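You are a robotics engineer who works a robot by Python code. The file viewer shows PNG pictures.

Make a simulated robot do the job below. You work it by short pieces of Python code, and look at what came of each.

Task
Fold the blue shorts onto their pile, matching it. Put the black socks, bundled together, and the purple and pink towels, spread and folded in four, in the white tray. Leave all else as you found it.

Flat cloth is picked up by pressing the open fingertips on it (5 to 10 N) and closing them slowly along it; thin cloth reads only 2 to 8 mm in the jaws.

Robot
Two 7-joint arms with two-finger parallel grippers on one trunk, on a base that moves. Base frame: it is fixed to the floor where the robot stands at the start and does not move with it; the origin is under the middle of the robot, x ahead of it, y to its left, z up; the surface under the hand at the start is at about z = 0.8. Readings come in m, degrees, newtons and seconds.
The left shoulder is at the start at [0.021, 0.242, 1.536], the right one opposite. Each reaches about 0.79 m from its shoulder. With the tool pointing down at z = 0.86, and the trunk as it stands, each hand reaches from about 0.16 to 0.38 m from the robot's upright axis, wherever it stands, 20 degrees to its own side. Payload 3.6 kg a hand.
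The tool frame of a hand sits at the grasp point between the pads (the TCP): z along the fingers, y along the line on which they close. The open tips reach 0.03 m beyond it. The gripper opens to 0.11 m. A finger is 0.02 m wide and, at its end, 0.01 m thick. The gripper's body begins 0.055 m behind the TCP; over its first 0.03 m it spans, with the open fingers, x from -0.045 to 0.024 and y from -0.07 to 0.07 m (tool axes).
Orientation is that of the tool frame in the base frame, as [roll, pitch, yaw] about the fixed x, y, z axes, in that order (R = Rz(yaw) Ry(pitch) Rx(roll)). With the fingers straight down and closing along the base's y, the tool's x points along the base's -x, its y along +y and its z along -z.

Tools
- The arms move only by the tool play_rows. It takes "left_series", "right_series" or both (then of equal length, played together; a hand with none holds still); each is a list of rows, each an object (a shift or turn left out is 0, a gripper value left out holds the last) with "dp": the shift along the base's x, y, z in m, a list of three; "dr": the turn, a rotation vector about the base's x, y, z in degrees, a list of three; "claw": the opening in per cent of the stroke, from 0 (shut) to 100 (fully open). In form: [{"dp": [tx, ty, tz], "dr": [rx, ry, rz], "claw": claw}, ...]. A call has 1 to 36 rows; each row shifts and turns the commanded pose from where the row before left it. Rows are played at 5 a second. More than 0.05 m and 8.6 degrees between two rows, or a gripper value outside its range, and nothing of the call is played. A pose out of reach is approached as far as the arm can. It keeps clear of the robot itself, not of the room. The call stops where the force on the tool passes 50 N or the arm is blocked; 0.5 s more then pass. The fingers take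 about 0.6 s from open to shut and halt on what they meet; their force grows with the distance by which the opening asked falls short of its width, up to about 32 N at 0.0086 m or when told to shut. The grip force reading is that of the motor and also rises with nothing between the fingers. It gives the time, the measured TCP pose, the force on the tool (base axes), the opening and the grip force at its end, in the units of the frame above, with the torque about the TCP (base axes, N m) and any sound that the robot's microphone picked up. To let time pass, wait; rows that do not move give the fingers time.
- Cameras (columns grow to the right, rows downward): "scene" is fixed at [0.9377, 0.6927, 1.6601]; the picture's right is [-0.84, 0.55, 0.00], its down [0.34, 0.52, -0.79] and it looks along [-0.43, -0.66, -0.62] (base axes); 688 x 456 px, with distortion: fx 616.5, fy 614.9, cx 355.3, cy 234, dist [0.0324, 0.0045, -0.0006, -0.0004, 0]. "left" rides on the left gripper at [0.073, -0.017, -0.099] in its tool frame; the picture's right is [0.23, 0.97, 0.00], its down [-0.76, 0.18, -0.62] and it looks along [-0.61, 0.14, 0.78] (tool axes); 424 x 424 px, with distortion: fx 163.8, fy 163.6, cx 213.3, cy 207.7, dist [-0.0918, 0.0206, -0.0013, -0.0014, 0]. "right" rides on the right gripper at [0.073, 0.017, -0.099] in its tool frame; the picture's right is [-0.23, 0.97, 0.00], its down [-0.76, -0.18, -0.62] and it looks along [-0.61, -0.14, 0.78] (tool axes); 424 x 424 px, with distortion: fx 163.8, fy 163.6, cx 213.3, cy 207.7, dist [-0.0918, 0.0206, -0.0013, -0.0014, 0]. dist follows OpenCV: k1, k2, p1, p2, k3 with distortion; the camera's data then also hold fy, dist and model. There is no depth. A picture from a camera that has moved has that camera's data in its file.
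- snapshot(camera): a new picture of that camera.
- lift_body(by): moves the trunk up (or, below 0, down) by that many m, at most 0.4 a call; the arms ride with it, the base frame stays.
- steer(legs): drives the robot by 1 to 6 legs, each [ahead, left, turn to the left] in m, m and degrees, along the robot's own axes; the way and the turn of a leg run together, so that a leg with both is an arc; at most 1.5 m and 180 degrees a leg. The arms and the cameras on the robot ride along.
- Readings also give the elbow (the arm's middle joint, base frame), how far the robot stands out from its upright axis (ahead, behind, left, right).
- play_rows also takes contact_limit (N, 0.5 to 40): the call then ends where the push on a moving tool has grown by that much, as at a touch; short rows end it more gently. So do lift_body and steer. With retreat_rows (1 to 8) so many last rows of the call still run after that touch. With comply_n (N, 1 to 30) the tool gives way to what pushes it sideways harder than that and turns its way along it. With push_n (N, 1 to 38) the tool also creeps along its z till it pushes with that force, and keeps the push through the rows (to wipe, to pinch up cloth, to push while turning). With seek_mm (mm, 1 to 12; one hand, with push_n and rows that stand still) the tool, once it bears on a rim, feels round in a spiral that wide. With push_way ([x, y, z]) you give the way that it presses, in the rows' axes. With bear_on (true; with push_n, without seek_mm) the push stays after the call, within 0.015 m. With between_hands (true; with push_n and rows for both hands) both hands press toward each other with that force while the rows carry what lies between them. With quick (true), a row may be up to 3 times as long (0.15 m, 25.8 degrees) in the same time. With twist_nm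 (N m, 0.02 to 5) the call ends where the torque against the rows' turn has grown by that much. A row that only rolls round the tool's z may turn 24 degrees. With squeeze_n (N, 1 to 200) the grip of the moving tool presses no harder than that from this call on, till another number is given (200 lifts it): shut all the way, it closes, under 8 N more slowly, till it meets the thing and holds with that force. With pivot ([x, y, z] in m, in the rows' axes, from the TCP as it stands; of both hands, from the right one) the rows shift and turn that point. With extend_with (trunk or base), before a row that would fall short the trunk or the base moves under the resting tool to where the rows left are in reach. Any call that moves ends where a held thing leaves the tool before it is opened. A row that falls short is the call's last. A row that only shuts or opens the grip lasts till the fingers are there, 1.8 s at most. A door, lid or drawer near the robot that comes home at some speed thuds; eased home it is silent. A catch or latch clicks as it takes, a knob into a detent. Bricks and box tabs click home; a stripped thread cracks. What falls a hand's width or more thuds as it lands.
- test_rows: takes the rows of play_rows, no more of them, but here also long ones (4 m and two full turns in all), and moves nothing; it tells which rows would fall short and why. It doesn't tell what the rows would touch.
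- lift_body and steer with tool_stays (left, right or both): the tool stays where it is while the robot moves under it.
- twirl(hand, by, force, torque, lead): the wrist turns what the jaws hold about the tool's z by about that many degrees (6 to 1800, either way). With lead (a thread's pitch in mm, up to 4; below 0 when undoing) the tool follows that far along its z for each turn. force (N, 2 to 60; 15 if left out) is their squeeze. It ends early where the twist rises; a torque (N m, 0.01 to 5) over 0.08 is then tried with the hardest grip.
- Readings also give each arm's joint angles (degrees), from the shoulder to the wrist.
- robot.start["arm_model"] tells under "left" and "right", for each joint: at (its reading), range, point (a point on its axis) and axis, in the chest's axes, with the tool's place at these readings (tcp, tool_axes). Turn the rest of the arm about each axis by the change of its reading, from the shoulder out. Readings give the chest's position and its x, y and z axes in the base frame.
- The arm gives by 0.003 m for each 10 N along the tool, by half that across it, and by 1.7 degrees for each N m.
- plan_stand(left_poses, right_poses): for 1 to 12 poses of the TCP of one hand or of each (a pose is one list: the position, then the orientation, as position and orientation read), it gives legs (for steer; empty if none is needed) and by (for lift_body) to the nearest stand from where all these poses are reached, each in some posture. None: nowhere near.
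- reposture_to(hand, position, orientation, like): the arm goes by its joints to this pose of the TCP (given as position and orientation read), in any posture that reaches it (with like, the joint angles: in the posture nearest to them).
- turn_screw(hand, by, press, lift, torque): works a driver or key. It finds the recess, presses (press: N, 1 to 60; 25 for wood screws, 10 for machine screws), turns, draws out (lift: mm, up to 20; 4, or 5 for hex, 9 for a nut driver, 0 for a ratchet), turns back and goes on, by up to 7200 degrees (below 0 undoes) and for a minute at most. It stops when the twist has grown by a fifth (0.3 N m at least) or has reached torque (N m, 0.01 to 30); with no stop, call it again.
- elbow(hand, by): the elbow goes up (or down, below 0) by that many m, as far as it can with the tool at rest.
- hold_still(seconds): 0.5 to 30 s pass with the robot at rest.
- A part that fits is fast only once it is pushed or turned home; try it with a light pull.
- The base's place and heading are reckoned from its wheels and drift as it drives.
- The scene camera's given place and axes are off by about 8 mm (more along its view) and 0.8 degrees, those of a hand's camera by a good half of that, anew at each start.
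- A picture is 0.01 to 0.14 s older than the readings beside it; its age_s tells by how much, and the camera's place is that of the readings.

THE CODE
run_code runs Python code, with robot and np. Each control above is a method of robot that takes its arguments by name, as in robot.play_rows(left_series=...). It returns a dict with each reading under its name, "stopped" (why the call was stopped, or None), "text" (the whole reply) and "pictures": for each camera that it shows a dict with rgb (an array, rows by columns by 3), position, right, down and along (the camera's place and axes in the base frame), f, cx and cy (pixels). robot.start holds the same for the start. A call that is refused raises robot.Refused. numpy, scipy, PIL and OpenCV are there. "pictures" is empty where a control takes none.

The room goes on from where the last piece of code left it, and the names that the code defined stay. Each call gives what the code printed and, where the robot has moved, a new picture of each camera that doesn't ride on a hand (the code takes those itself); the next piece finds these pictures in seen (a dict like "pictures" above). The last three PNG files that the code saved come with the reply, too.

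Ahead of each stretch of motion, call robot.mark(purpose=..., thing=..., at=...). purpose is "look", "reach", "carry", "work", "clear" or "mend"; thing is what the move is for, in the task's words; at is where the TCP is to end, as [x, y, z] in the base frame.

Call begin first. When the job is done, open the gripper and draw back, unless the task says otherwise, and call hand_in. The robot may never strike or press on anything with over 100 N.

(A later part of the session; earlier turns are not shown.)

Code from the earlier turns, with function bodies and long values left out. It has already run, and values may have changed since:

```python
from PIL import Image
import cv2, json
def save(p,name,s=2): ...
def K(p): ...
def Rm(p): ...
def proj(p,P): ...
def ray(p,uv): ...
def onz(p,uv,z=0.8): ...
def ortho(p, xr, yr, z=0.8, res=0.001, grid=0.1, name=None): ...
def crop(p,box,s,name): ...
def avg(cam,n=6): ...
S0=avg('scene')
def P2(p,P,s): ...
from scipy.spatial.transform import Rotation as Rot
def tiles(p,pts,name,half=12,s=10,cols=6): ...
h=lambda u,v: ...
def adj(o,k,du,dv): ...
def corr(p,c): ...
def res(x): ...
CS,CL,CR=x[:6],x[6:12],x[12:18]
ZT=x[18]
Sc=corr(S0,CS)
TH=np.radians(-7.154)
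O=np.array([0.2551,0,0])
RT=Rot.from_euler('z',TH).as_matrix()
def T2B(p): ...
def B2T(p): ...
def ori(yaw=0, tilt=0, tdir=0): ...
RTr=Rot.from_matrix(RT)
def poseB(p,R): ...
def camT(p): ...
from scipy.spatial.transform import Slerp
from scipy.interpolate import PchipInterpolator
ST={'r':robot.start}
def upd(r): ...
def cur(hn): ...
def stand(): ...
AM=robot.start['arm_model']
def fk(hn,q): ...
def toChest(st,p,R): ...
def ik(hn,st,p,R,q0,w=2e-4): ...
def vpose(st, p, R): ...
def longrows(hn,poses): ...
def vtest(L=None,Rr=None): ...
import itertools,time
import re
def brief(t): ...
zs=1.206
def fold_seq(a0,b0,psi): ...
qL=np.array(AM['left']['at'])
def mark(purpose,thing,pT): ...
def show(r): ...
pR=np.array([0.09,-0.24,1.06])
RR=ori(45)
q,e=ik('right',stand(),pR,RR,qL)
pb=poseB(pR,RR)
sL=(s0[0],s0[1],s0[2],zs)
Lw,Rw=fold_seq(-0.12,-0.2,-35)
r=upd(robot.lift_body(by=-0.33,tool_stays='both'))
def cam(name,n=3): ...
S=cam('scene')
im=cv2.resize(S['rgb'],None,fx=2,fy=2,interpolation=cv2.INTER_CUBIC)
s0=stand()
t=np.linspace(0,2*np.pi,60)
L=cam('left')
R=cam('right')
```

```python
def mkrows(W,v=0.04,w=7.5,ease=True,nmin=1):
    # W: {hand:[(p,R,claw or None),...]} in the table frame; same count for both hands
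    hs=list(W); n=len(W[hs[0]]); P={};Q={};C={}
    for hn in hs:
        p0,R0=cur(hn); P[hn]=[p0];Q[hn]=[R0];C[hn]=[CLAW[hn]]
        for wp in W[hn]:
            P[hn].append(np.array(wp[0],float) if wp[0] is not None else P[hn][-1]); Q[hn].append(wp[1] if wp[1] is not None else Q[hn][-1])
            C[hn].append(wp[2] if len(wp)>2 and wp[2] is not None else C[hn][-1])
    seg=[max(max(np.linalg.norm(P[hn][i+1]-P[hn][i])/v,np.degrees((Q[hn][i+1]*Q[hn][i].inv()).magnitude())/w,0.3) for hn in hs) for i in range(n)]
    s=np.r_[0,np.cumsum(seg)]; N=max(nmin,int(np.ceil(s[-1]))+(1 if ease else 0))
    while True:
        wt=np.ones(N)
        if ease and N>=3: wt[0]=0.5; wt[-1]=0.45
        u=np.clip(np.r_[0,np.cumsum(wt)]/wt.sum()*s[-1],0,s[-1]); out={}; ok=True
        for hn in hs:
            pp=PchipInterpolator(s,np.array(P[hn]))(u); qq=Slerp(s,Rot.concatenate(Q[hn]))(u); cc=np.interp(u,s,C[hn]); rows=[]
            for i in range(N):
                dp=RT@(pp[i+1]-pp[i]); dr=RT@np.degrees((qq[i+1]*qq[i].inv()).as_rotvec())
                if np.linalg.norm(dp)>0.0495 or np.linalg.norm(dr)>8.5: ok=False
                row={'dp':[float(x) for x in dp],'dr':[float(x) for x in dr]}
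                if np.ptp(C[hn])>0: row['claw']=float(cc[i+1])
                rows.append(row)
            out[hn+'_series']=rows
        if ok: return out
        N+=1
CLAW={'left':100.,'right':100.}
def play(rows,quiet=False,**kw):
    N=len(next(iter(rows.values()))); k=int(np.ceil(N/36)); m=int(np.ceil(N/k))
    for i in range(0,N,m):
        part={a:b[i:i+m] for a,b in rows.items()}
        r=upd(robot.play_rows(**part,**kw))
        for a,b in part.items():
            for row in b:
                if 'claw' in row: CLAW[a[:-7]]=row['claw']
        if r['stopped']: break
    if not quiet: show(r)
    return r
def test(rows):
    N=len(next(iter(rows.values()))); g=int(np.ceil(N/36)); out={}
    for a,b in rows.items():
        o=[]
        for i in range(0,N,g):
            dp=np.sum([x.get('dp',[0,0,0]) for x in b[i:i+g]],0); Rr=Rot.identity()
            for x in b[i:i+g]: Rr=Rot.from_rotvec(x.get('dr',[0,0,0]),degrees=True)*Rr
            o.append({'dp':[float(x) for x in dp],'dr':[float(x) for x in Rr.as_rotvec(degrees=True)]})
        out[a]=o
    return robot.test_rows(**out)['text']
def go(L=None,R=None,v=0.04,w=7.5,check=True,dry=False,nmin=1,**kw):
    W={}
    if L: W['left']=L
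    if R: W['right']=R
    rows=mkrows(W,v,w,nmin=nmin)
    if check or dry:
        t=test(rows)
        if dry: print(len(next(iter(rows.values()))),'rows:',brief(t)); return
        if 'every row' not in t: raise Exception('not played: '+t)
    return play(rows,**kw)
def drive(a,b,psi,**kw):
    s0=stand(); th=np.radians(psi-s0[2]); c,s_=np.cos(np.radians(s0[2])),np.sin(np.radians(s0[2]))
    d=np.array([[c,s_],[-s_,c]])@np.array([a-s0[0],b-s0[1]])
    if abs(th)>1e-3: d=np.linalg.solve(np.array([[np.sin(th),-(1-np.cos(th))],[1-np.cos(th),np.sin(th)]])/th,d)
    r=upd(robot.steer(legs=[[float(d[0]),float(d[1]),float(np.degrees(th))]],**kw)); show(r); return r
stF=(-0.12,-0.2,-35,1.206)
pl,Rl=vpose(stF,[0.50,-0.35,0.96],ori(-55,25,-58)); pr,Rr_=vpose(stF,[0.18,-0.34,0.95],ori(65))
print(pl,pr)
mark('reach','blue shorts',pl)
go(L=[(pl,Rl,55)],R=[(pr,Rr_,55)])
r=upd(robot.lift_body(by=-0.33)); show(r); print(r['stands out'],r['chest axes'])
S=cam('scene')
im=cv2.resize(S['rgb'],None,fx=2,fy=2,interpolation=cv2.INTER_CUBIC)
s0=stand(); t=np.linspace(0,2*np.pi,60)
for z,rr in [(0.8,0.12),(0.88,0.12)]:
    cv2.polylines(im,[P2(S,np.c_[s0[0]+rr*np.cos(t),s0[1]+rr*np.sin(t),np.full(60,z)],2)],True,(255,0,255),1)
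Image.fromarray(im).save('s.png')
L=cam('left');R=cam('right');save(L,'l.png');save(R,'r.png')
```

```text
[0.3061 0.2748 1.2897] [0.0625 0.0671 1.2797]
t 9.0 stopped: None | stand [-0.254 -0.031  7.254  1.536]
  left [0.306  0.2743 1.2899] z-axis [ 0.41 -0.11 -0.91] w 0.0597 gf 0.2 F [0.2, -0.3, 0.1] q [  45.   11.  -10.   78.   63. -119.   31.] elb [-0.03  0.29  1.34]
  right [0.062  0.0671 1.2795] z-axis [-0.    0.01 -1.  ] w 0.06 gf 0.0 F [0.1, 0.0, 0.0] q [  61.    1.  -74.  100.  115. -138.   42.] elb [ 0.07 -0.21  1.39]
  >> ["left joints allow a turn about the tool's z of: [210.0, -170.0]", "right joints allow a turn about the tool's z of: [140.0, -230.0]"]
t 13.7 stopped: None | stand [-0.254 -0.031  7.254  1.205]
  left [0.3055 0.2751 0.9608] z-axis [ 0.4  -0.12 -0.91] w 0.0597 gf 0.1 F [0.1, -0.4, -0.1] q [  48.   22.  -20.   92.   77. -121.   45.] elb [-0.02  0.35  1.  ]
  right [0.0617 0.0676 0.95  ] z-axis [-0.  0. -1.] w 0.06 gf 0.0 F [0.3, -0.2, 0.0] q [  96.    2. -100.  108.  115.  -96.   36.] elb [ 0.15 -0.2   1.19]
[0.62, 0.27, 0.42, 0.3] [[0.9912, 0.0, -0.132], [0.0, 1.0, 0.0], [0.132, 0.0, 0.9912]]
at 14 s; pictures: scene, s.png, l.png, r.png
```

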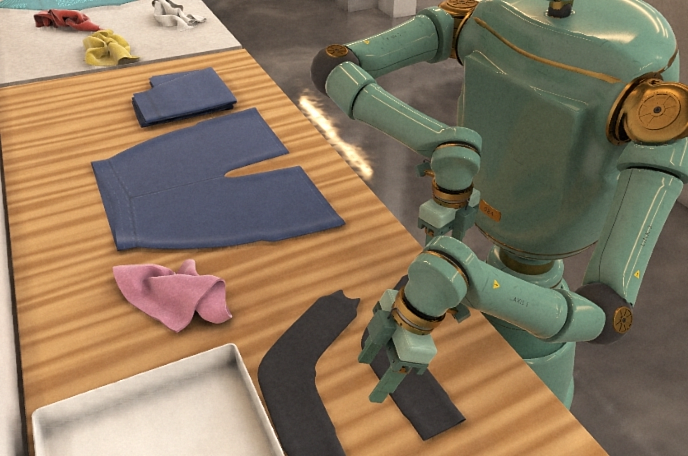

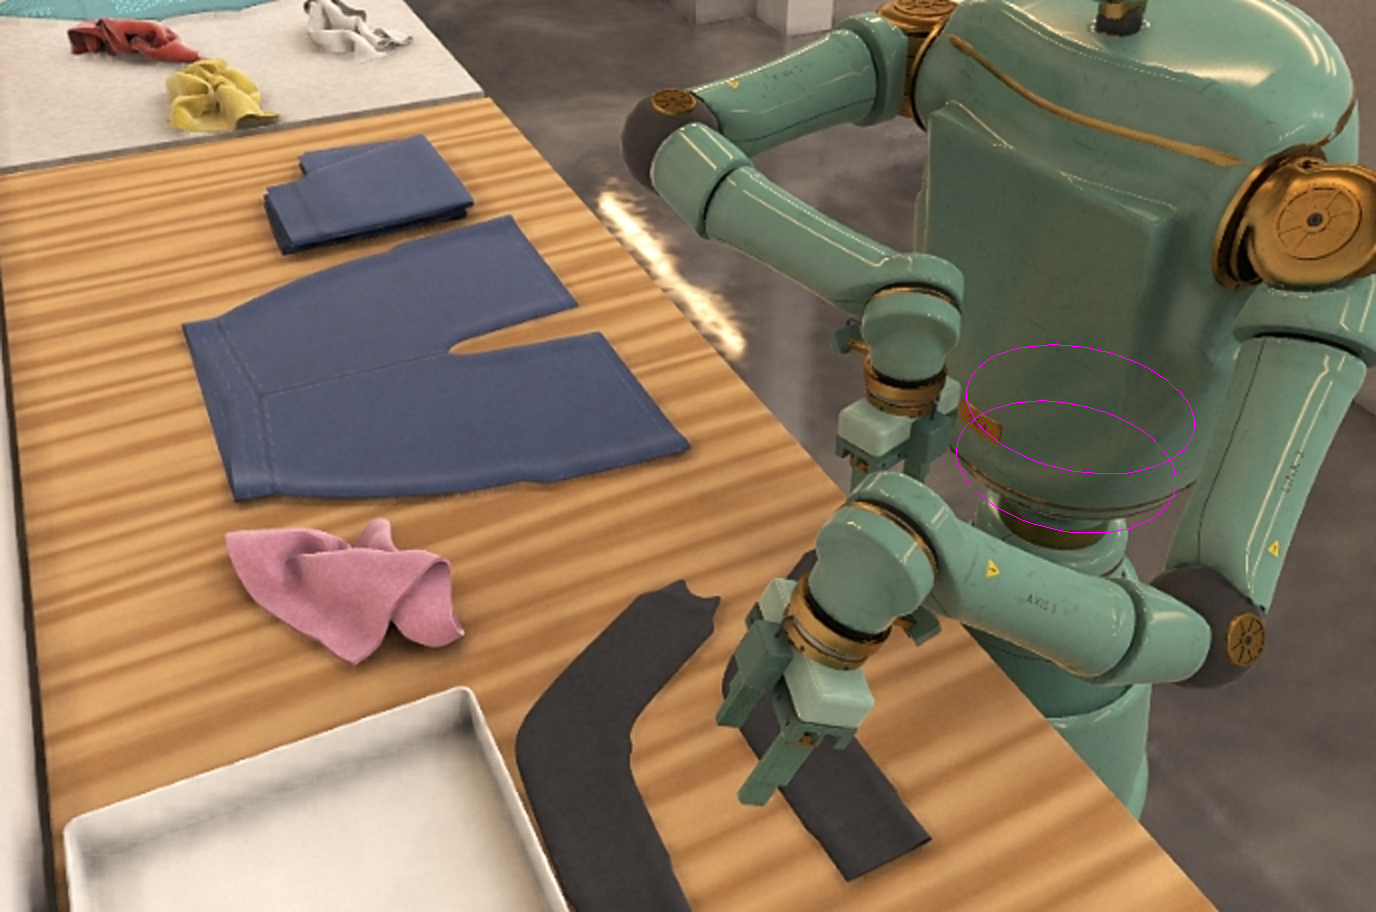

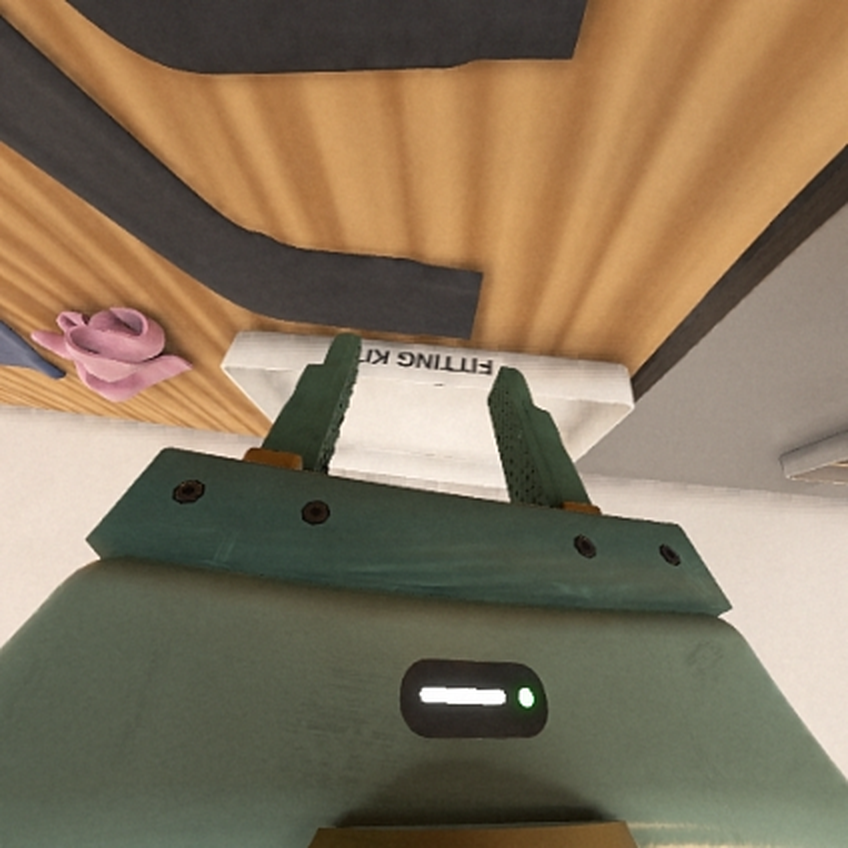

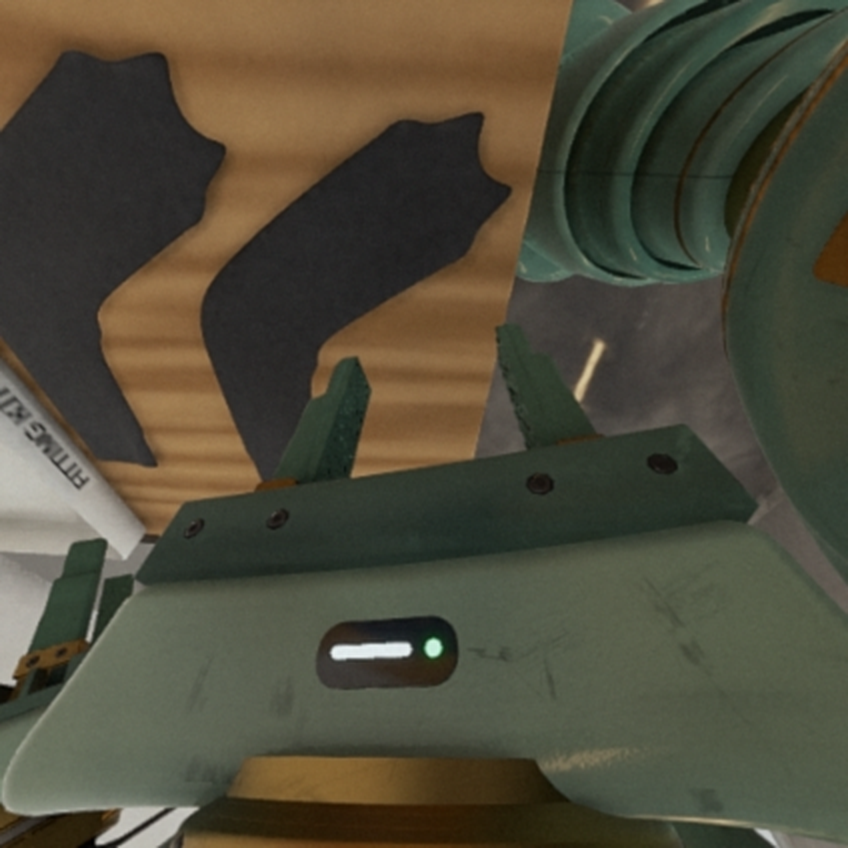

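```python
r=ST['r']; print(r['chest position'],r['trunk travel left (down, up)'])
Cp=B2T(r['chest position']); CA=(np.array(r['chest axes'])@RT).T
sp=np.array([h(*p) for p in [(950,447),(1000,490),(1060,513),(1120,512),(1190,485)]]); rp=np.array([h(*p) for p in [(845,46),(762,168),(732,260)]])
tt=np.linspace(-2,2.3,1500)
def ring(x): return Cp+(CA@np.c_[x[0]*np.cos(tt),x[1]*np.sin(tt),np.full(len(tt),x[2])].T).T
def f(x):
    P=ring(x); a=proj(S,P); b=proj(R,P)
    return np.r_[[np.linalg.norm(a-q,axis=1).min() for q in sp],[np.linalg.norm(b-q,axis=1).min() for q in rp]]
from scipy.optimize import minimize
s=minimize(lambda x:(f(x)**2).sum(),[0.11,0.14,-0.35],method='Nelder-Mead'); print(s.x,f(s.x)); P=ring(s.x); print(P[np.argmin(P[:,2])],P[np.argmax(P[:,0])])
crop(S,(440,180,640,330),6,'s.png'); crop(R,(250,0,424,280),4,'r.png')
ortho(L,(0.0,0.95),(-0.6,0.8),z=ZT+0.003,res=0.001,name='l.png');
L_tray=L
```

```text
[0.0479, -0.0001, 1.205] [-0.319, 0.445]
[ 0.1358  0.1451 -0.3529] [0.3332 0.5286 0.8761 0.5085 0.0941 0.2303 0.297  0.7546]
[-0.1182 -0.015   0.8373] [-0.117  -0.0345  0.8374]
at 14 s; pictures: s.png, r.png, l.png
```

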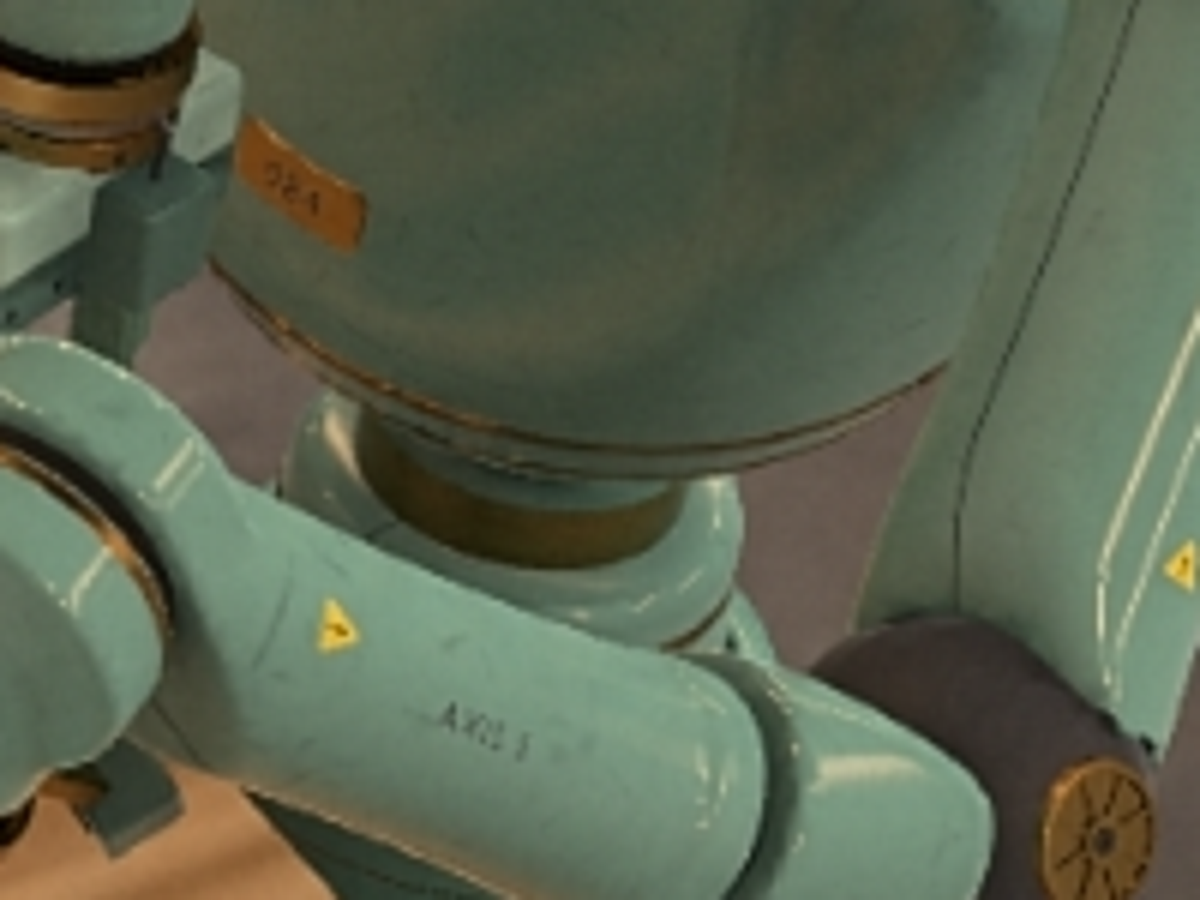

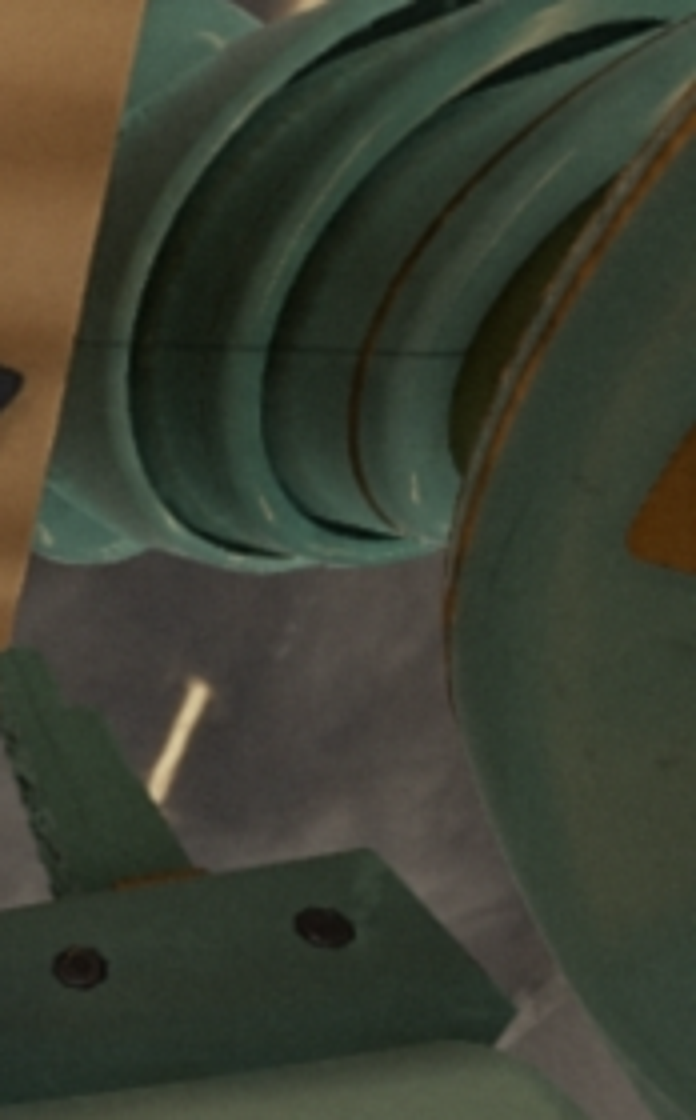

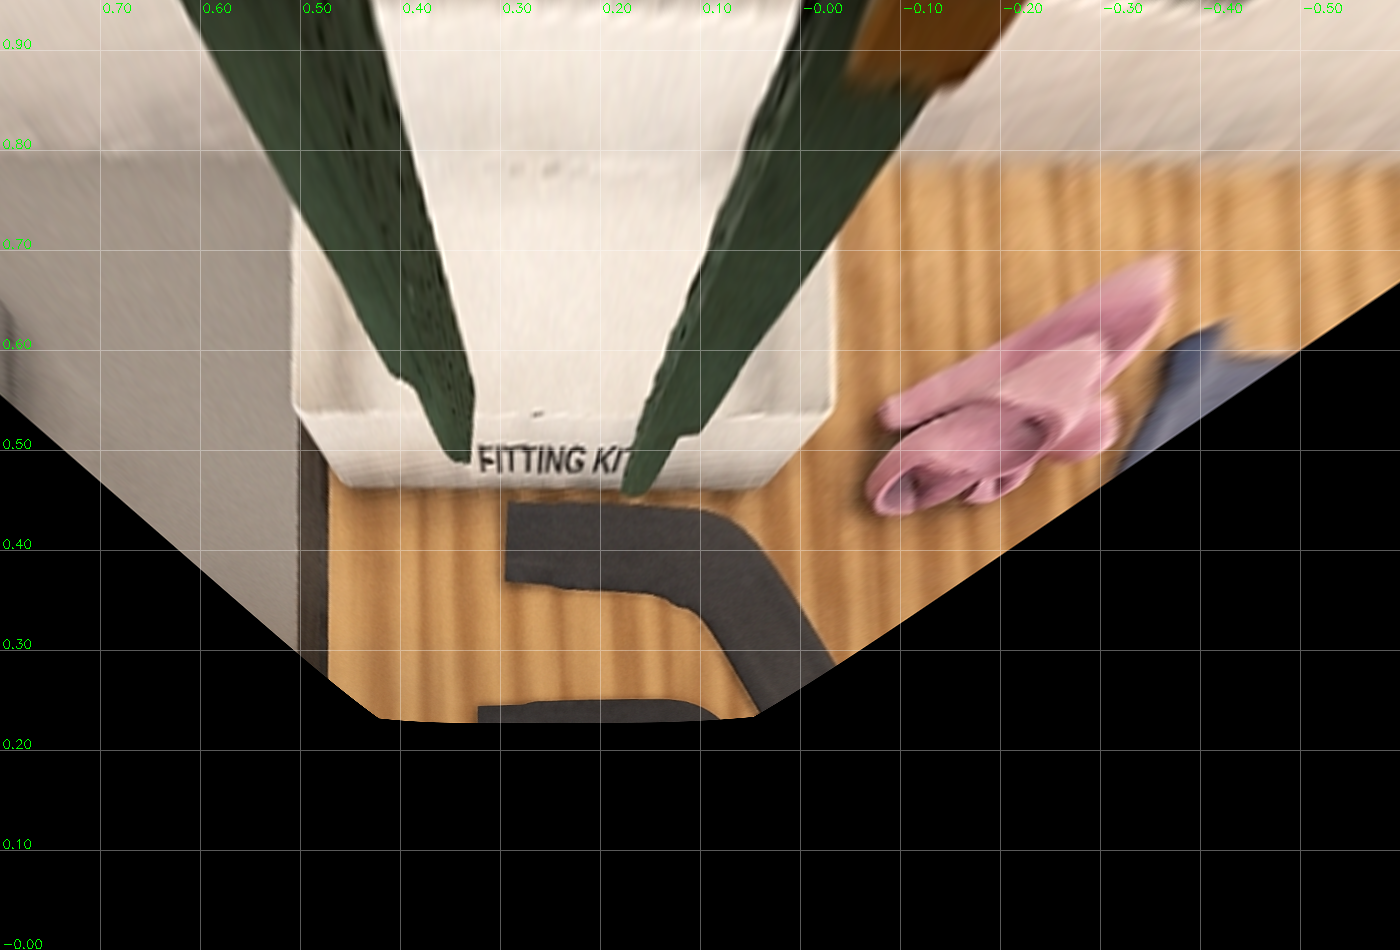

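```python
zs=stand()[3]
def fold_seq(a0,b0,psi,d1=0.2,d2=0.19):
    st=(a0,b0,psi,zs); st2=(a0,b0-d1,psi,zs); st3=(a0,b0-d1-d2,psi,zs)
    Lw=[(st,[0.55,-0.378,0.88],ori(-70,28,-70)),(st,[0.55,-0.378,0.82],ori(-70,28,-70)),
        (st,[0.55,-0.46,0.95],ori(-65,32,-55)),(st2,[0.55,-0.46,0.95],ori(-65,32,-55)),(st3,[0.55,-0.735,0.835],ori(-80,20,20))]
    Rw=[(st,[0.16,-0.255,0.88],ori(90,5,90)),(st,[0.16,-0.255,0.825],ori(90,5,90)),
        (st,[0.16,-0.47,1.05],ori(90,15,90)),(st2,[0.16,-0.47,1.05],ori(90,20,90)),(st3,[0.16,-0.85,0.835],ori(90,30,90))]
    return Lw,Rw
for a0,b0,psi in itertools.product((-0.135,-0.15),(-0.15,-0.18,-0.21),(-30,-36)):
    print(a0,b0,psi,brief(vtest(*fold_seq(a0,b0,psi))))
```

```text
-0.135 -0.15 -30 l row 2, 3, 5 the arm is stretched 0.02/0.0
-0.135 -0.15 -36 every row is in reach
-0.135 -0.18 -30 every row is in reach
-0.135 -0.18 -36 every row is in reach
-0.135 -0.21 -30 every row is in reach
-0.135 -0.21 -36 every row is in reach
-0.15 -0.15 -30 l row 2, 3, 5 the arm is stretched 0.06/0.0
-0.15 -0.15 -36 l row 5 the arm is stretched 0.005/1.0
-0.15 -0.18 -30 l row 2, 5 the arm is stretched 0.011/0.0
-0.15 -0.18 -36 every row is in reach
-0.15 -0.21 -30 every row is in reach
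-0.15 -0.21 -36 every row is in reach
at 14 s; pictures: scene
```

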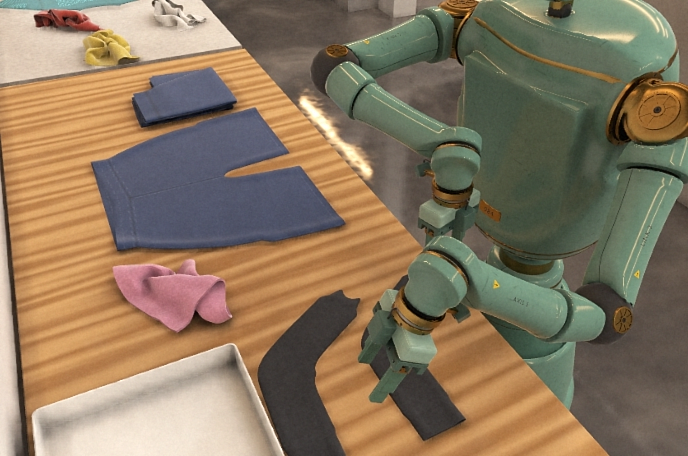

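```python
mark('reach','blue shorts',[0.48,-0.34,0.96])
r=drive(-0.14,-0.20,-33)
S=cam('scene');L=cam('left');R=cam('right');save(L,'l.png')
a=ortho(L,(0.0,0.8),(-1.0,-0.1),z=ZT+0.003,res=0.001,grid=0.05)
b=ortho(R,(0.0,0.8),(-0.6,0.1),z=ZT+0.003,res=0.001,grid=0.05)
Image.fromarray(np.hstack([a,b])).save('r.png')
ortho(camT(Sc),(0.0,0.8),(-1.4,0.1),z=ZT+0.003,res=0.001,grid=0.05,name='s.png');
```

```text
t 16.3 stopped: None | stand [ -0.146  -0.196 -30.646   1.205]
  left [ 0.4861 -0.2963  0.9598] z-axis [ 0.25 -0.34 -0.91] w 0.0597 gf 0.1 F [0.2, -0.3, 0.2] q [  48.   22.  -20.   93.   77. -121.   45.] elb [ 0.27 -0.04  1.  ]
  right [ 0.1661 -0.3111  0.9499] z-axis [ 0.01  0.   -1.  ] w 0.06 gf 0.1 F [0.0, -0.2, -0.1] q [  96.    2. -100.  108.  114.  -96.   36.] elb [ 0.07 -0.58  1.19]
at 16 s; pictures: scene, l.png, r.png, s.png
```

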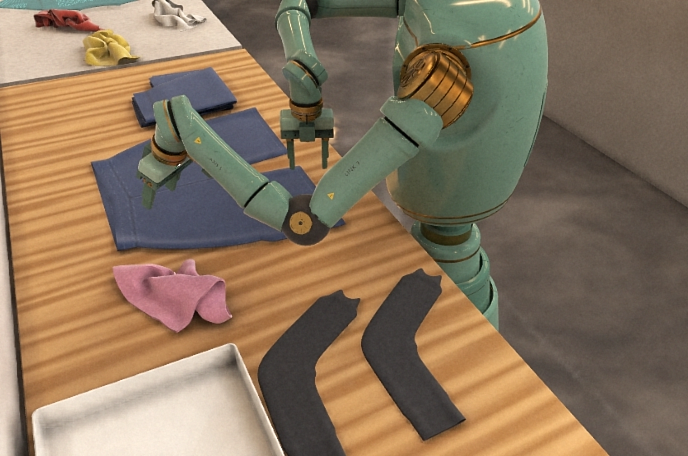

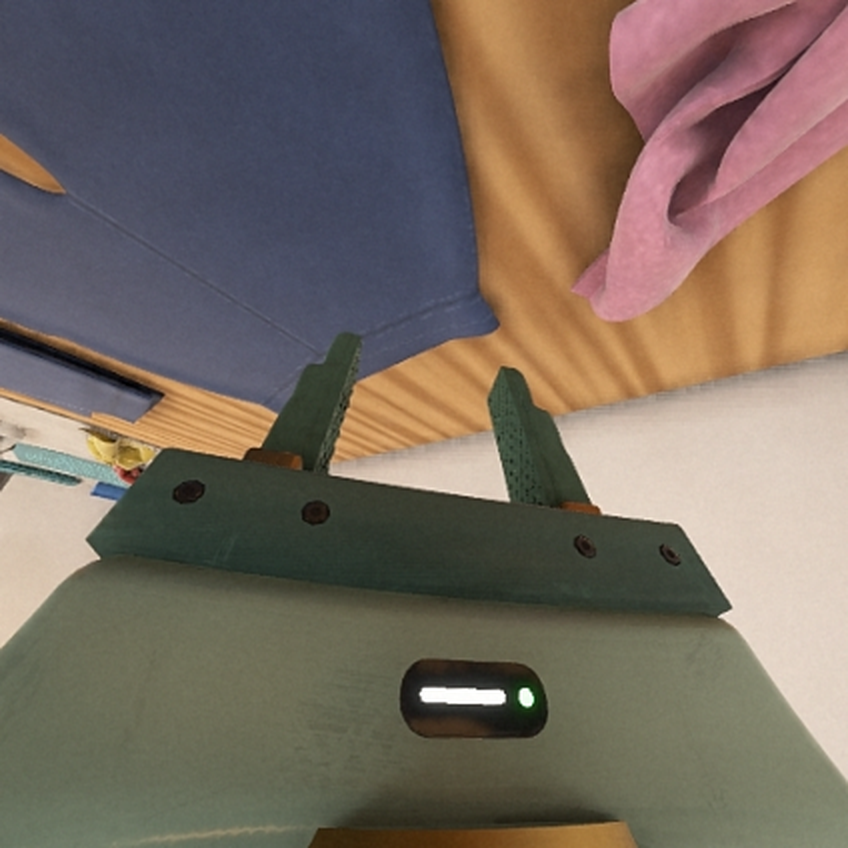

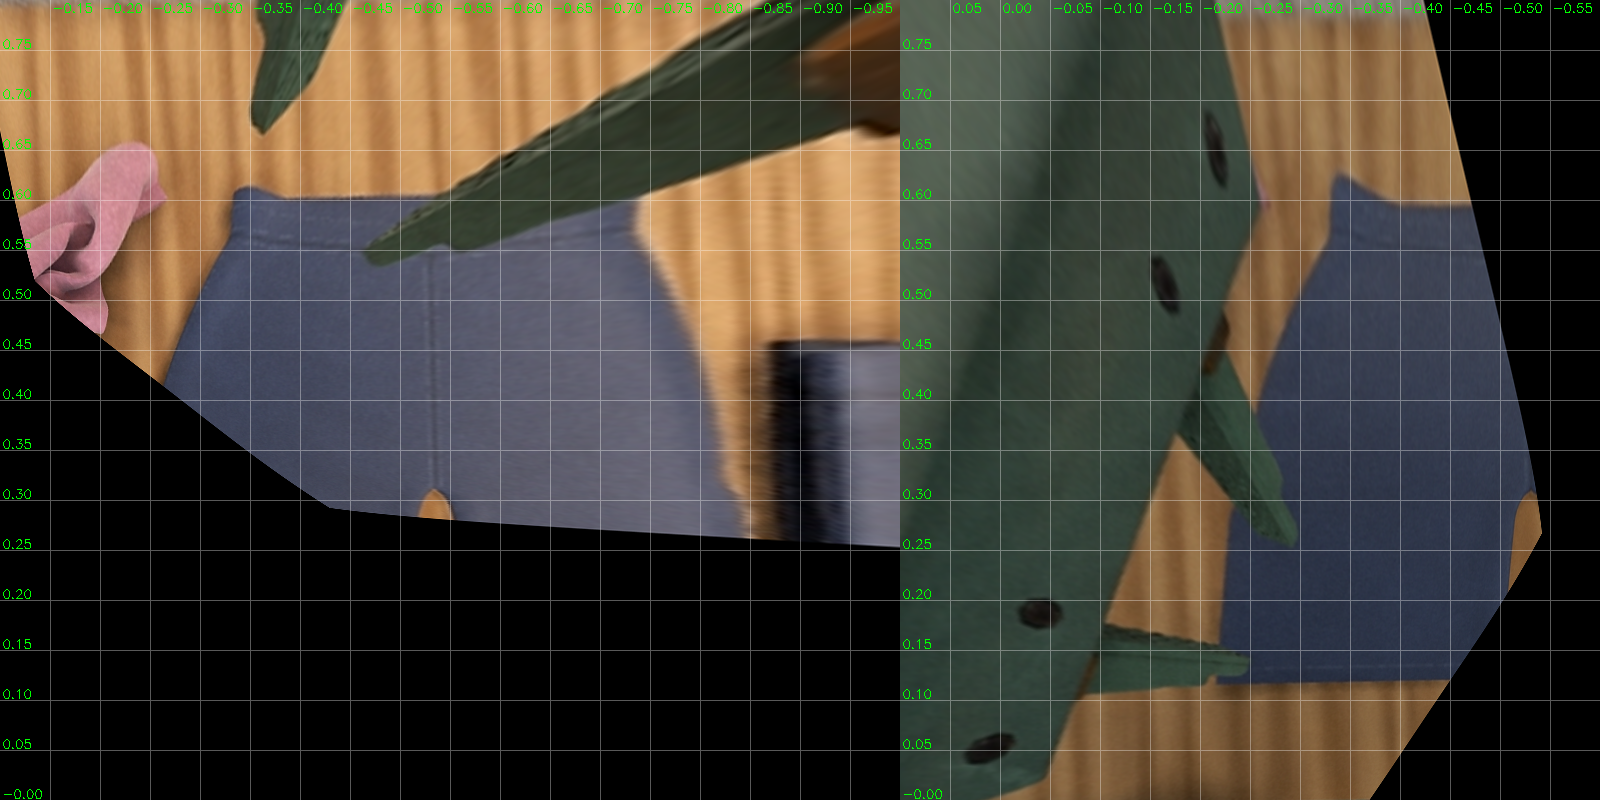

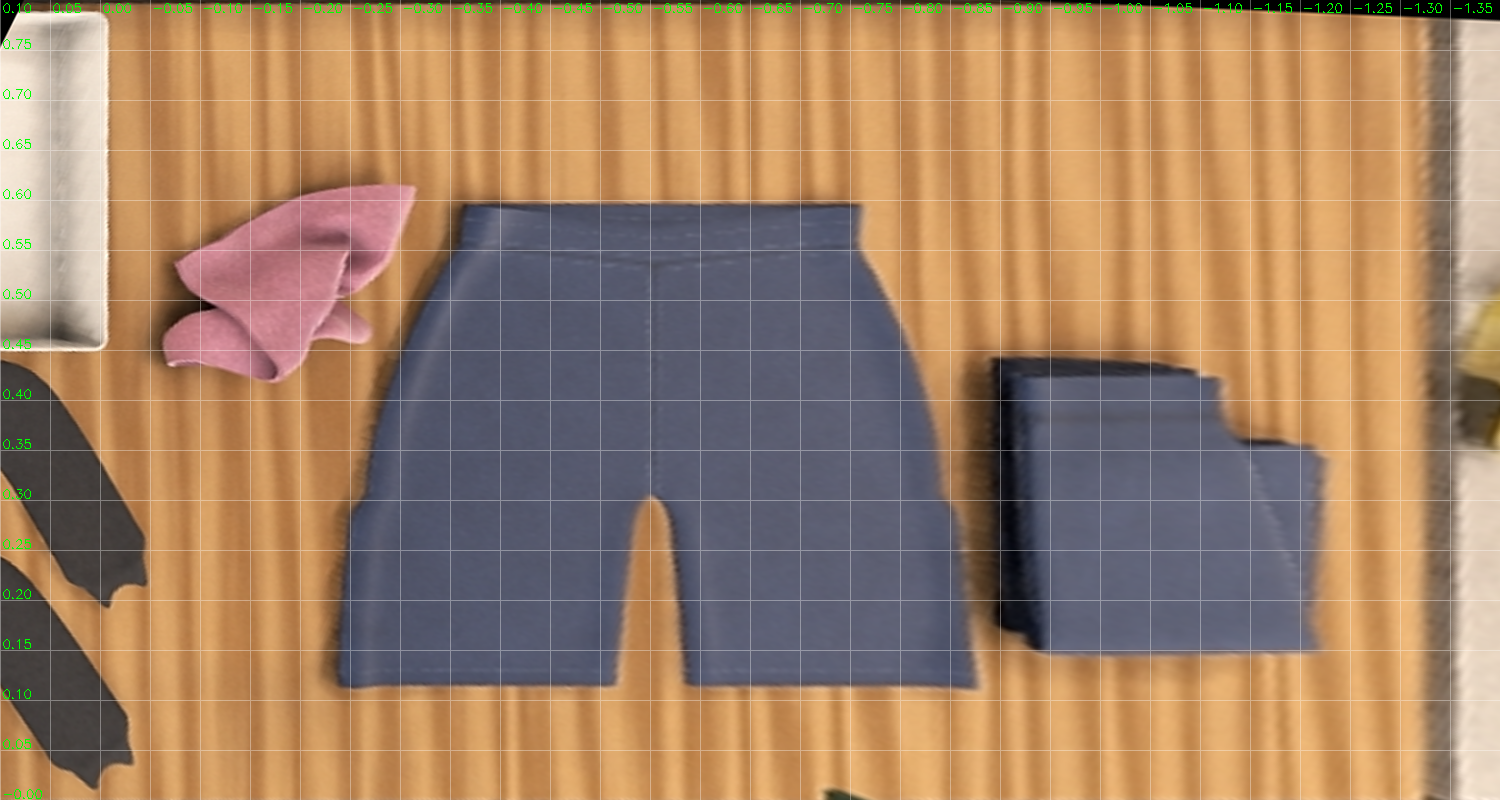

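```python
SCT={k:v for k,v in camT(Sc).items() if k!='rgb'}; SREF=dict(SCT,rgb=S0['rgb'])
def cam(name,n=3):
    p=avg(name,n)
    if name=='scene': return dict(SCT,rgb=p['rgb'])
    return camT(corr(p,{'left':CL,'right':CR}[name]))
def flatmask(p,hand):
    rgb=cv2.GaussianBlur(p['rgb'],(0,0),0.8).astype(float); r,g,b=rgb[...,0],rgb[...,1],rgb[...,2]
    wood=(r>g*1.12)&(g>b*1.25)&(r>70); blue=(b>g*1.08)&(b>r*1.1); dark=(np.abs(r-g)<9)&(np.abs(g-b)<9)&(g<85)&(g>30)&(g<=r+2)
    m=(wood|blue|dark).astype(np.uint8)
    m=cv2.morphologyEx(m,cv2.MORPH_CLOSE,np.ones((5,5),np.uint8))
    if hand=='left': cv2.fillPoly(m,[np.array([(38,268),(78,215),(150,232),(300,248),(345,258),(424,400),(424,424),(0,424),(0,325)])],0)
    if hand=='right': cv2.fillPoly(m,[np.array([(64,290),(90,242),(350,205),(388,245),(424,305),(424,424),(0,424),(0,380)])],0)
    return cv2.erode(m,np.ones((5,5),np.uint8))
def feat(im,m):
    g=np.log(im.astype(np.float32).sum(2)+20); m=m.astype(np.float32)
    G=lambda x,s:cv2.GaussianBlur(x,(0,0),s)
    hp=G(g*m,1.2)/(G(m,1.2)+1e-3)-G(g*m,6)/(G(m,6)+1e-3); return (hp/np.sqrt(G(hp*hp*m,10)/(G(m,10)+1e-3)+3e-4)*m).astype(np.float32)
def register(S,cams,apply=True,ar=(-0.0,0.76),br=(-1.31,0.46),excl=(),rng=0.03,zz=0.002):
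    global RT,O,TH,RTr
    res=0.002; z=ZT+zz
    def om(p,hand):
        im=ortho(p,ar,br,z,res,0); m=ortho(dict(p,rgb=flatmask(p,hand)*255),ar,br,z,res,0)>250
        A,B=np.meshgrid(ar[1]-res*np.arange(m.shape[0]),br[1]-res*np.arange(m.shape[1]),indexing='ij')
        for (a0,a1,b0,b1) in list(excl)+[(0.12,0.47,-1.25,-0.875),(0.44,0.8,-0.01,0.5)]: m&=~((A>a0)&(A<a1)&(B>b0)&(B<b1))
        if hand: m&=np.hypot(A-p['position'][0],B-p['position'][1])<3.0*(p['position'][2]-z)
        return feat(im,m),m,A,B
    fs,ms,_,_=om(S,None); pts=[];vals=[]
    for hand,p in cams.items():
        f,m,A,B=om(p,hand); pts.append(np.c_[A[m],B[m]]); vals.append(f[m])
    pts=np.vstack(pts); vals=np.concatenate(vals); c=pts.mean(0); k=max(1,len(pts)//15000); pts=pts[::k]; vals=vals[::k]
    from scipy.ndimage import map_coordinates as mc
    def sc(x):
        t=np.radians(x[2]*100); q=(pts-c)@np.array([[np.cos(t),np.sin(t)],[-np.sin(t),np.cos(t)]])+c+x[:2]
        ij=[(ar[1]-q[:,0])/res,(br[1]-q[:,1])/res]; v=mc(fs,ij,order=1); w=mc(ms.astype(np.float32),ij,order=1)
        return -(v*vals*w).sum()/np.sqrt((v*v).sum()*(vals*vals*w).sum()+1e-9)
    g=[(sc(np.array([a,b,t])),a,b,t) for a in np.arange(-rng*.67,rng*.67+1e-6,rng/3) for b in np.arange(-rng,rng+1e-6,0.005) for t in(-0.02,-0.01,0,0.01,0.02)]
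    x0=np.array(min(g)[1:]); s=minimize(sc,x0,method='Nelder-Mead',options={'initial_simplex':np.vstack([x0,x0+np.eye(3)*0.005]),'xatol':1e-4})
    da,db,dt=s.x[0],s.x[1],s.x[2]*100; print('register: da %.4f db %.4f dpsi %.2f about'%(da,db,dt),c,'ncc %.2f'%-s.fun,len(pts))
    if apply: shiftT(da,db,dt,c)
    return da,db,dt,c
def shiftT(da,db,dt,c):
    global RT,O,TH,RTr
    c3=np.r_[c,0]; cB=T2B(c3); TH=TH-np.radians(dt); RTr=Rot.from_euler('z',TH); RT=RTr.as_matrix(); O=cB-RT@(c3+[da,db,0])
register(SREF,{'left':L,'right':R})
print(stand())
L=cam('left');R=cam('right')
a=ortho(L,(0.0,0.8),(-1.0,-0.1),z=ZT+0.003,res=0.001,grid=0.05)
b=ortho(R,(0.0,0.8),(-0.6,0.1),z=ZT+0.003,res=0.001,grid=0.05)
Image.fromarray(np.hstack([a,b])).save('r.png')
Image.fromarray(L['rgb']).crop((0,150,100,270)).resize((1000,1200),Image.BICUBIC).rotate(180).save('l.png')
```

```text
register: da -0.0061 db -0.0216 dpsi -1.54 about [ 0.4407 -0.4458] ncc 0.78 16214
(np.float64(-0.144936852394887), np.float64(-0.20235346550581237), np.float64(-32.188993635974626), 1.2049)
at 16 s; pictures: r.png, l.png
```

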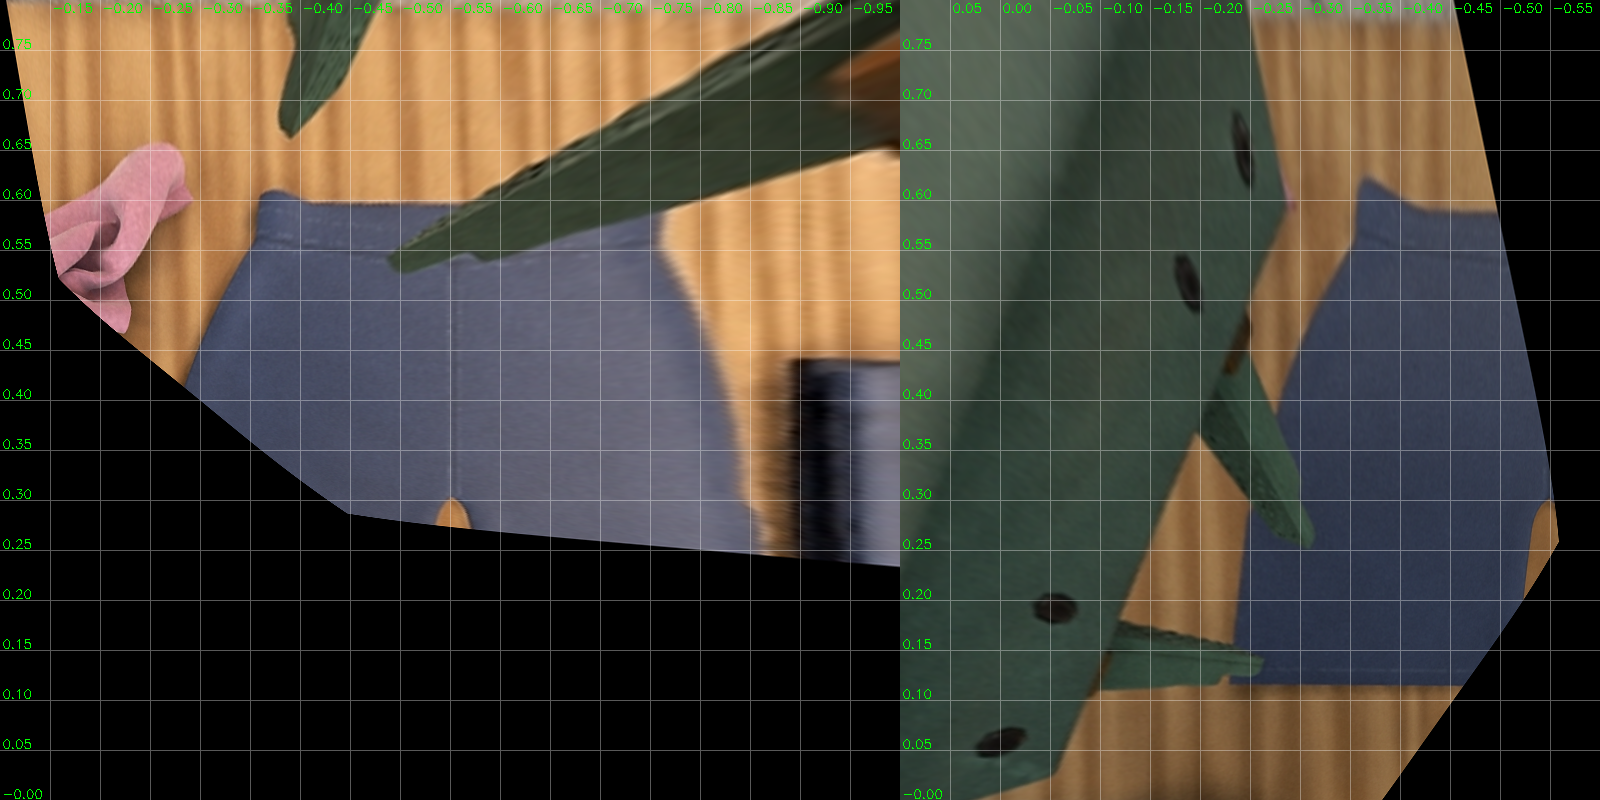

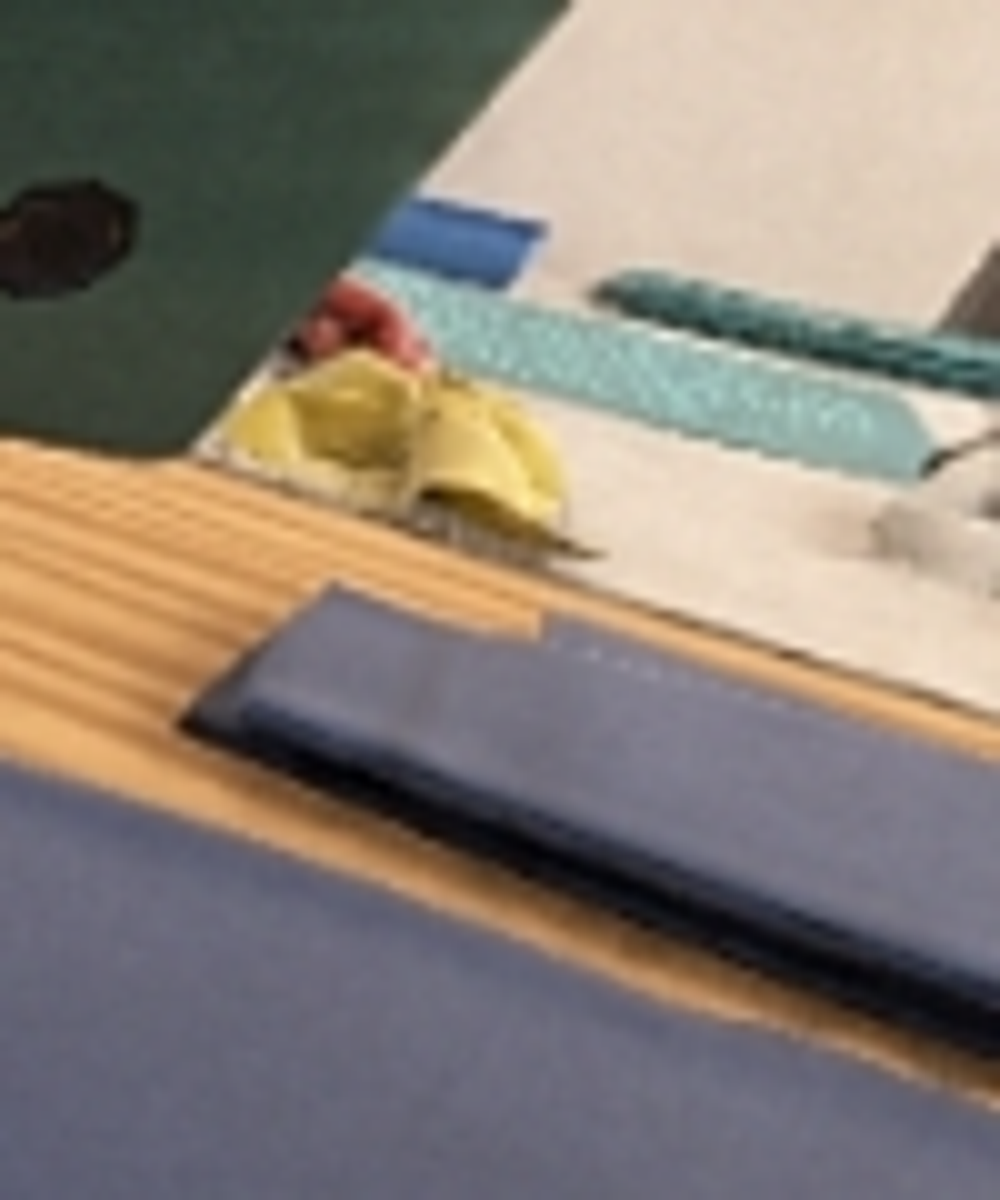

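```python
def tip(a,b,hgt,R):
    # TCP for fingertips' lowest point hgt over the table at (a,b)
    z=R.apply([0,0,1]); xx=R.apply([1,0,0]); return np.array([a,b,ZT+hgt+0.008*abs(xx[2])])-0.03*z
RLg=ori(-70,22,-70); RRg=ori(90)
Lw=[(tip(0.55,-0.378,0.06,RLg),RLg,52),(tip(0.555,-0.385,0.014,RLg),RLg,52)]
Rw=[(tip(0.16,-0.26,0.06,RRg),RRg,52),(tip(0.16,-0.256,0.014,RRg),RRg,52)]
mark('reach','blue shorts',Lw[-1][0])
go(L=Lw,R=Rw,v=0.03,w=6)
L=cam('left');R=cam('right');save(L,'l.png');save(R,'r.png')
```

```text
t 18.9 stopped: None | stand [ -0.145  -0.202 -32.189   1.205]
  left [ 0.5507 -0.3738  0.8426] z-axis [ 0.13 -0.35 -0.93] w 0.0568 gf 0.1 F [-0.2, -0.3, 0.2] q [ 62.  11. -26.  40.  63. -84.  -8.] elb [ 0.29 -0.14  1.05]
  right [ 0.1594 -0.2564  0.8412] z-axis [-0. -0. -1.] w 0.0568 gf 0.1 F [-0.1, -0.1, 0.0] q [  80.  -11. -108.   94.   99.  -93.   15.] elb [ 0.07 -0.52  1.1 ]
  >> ["left joints allow a turn about the tool's z of: [160.0, -190.0]", "right joints allow a turn about the tool's z of: [160.0, -190.0]"]
at 19 s; pictures: scene, l.png, r.png
```

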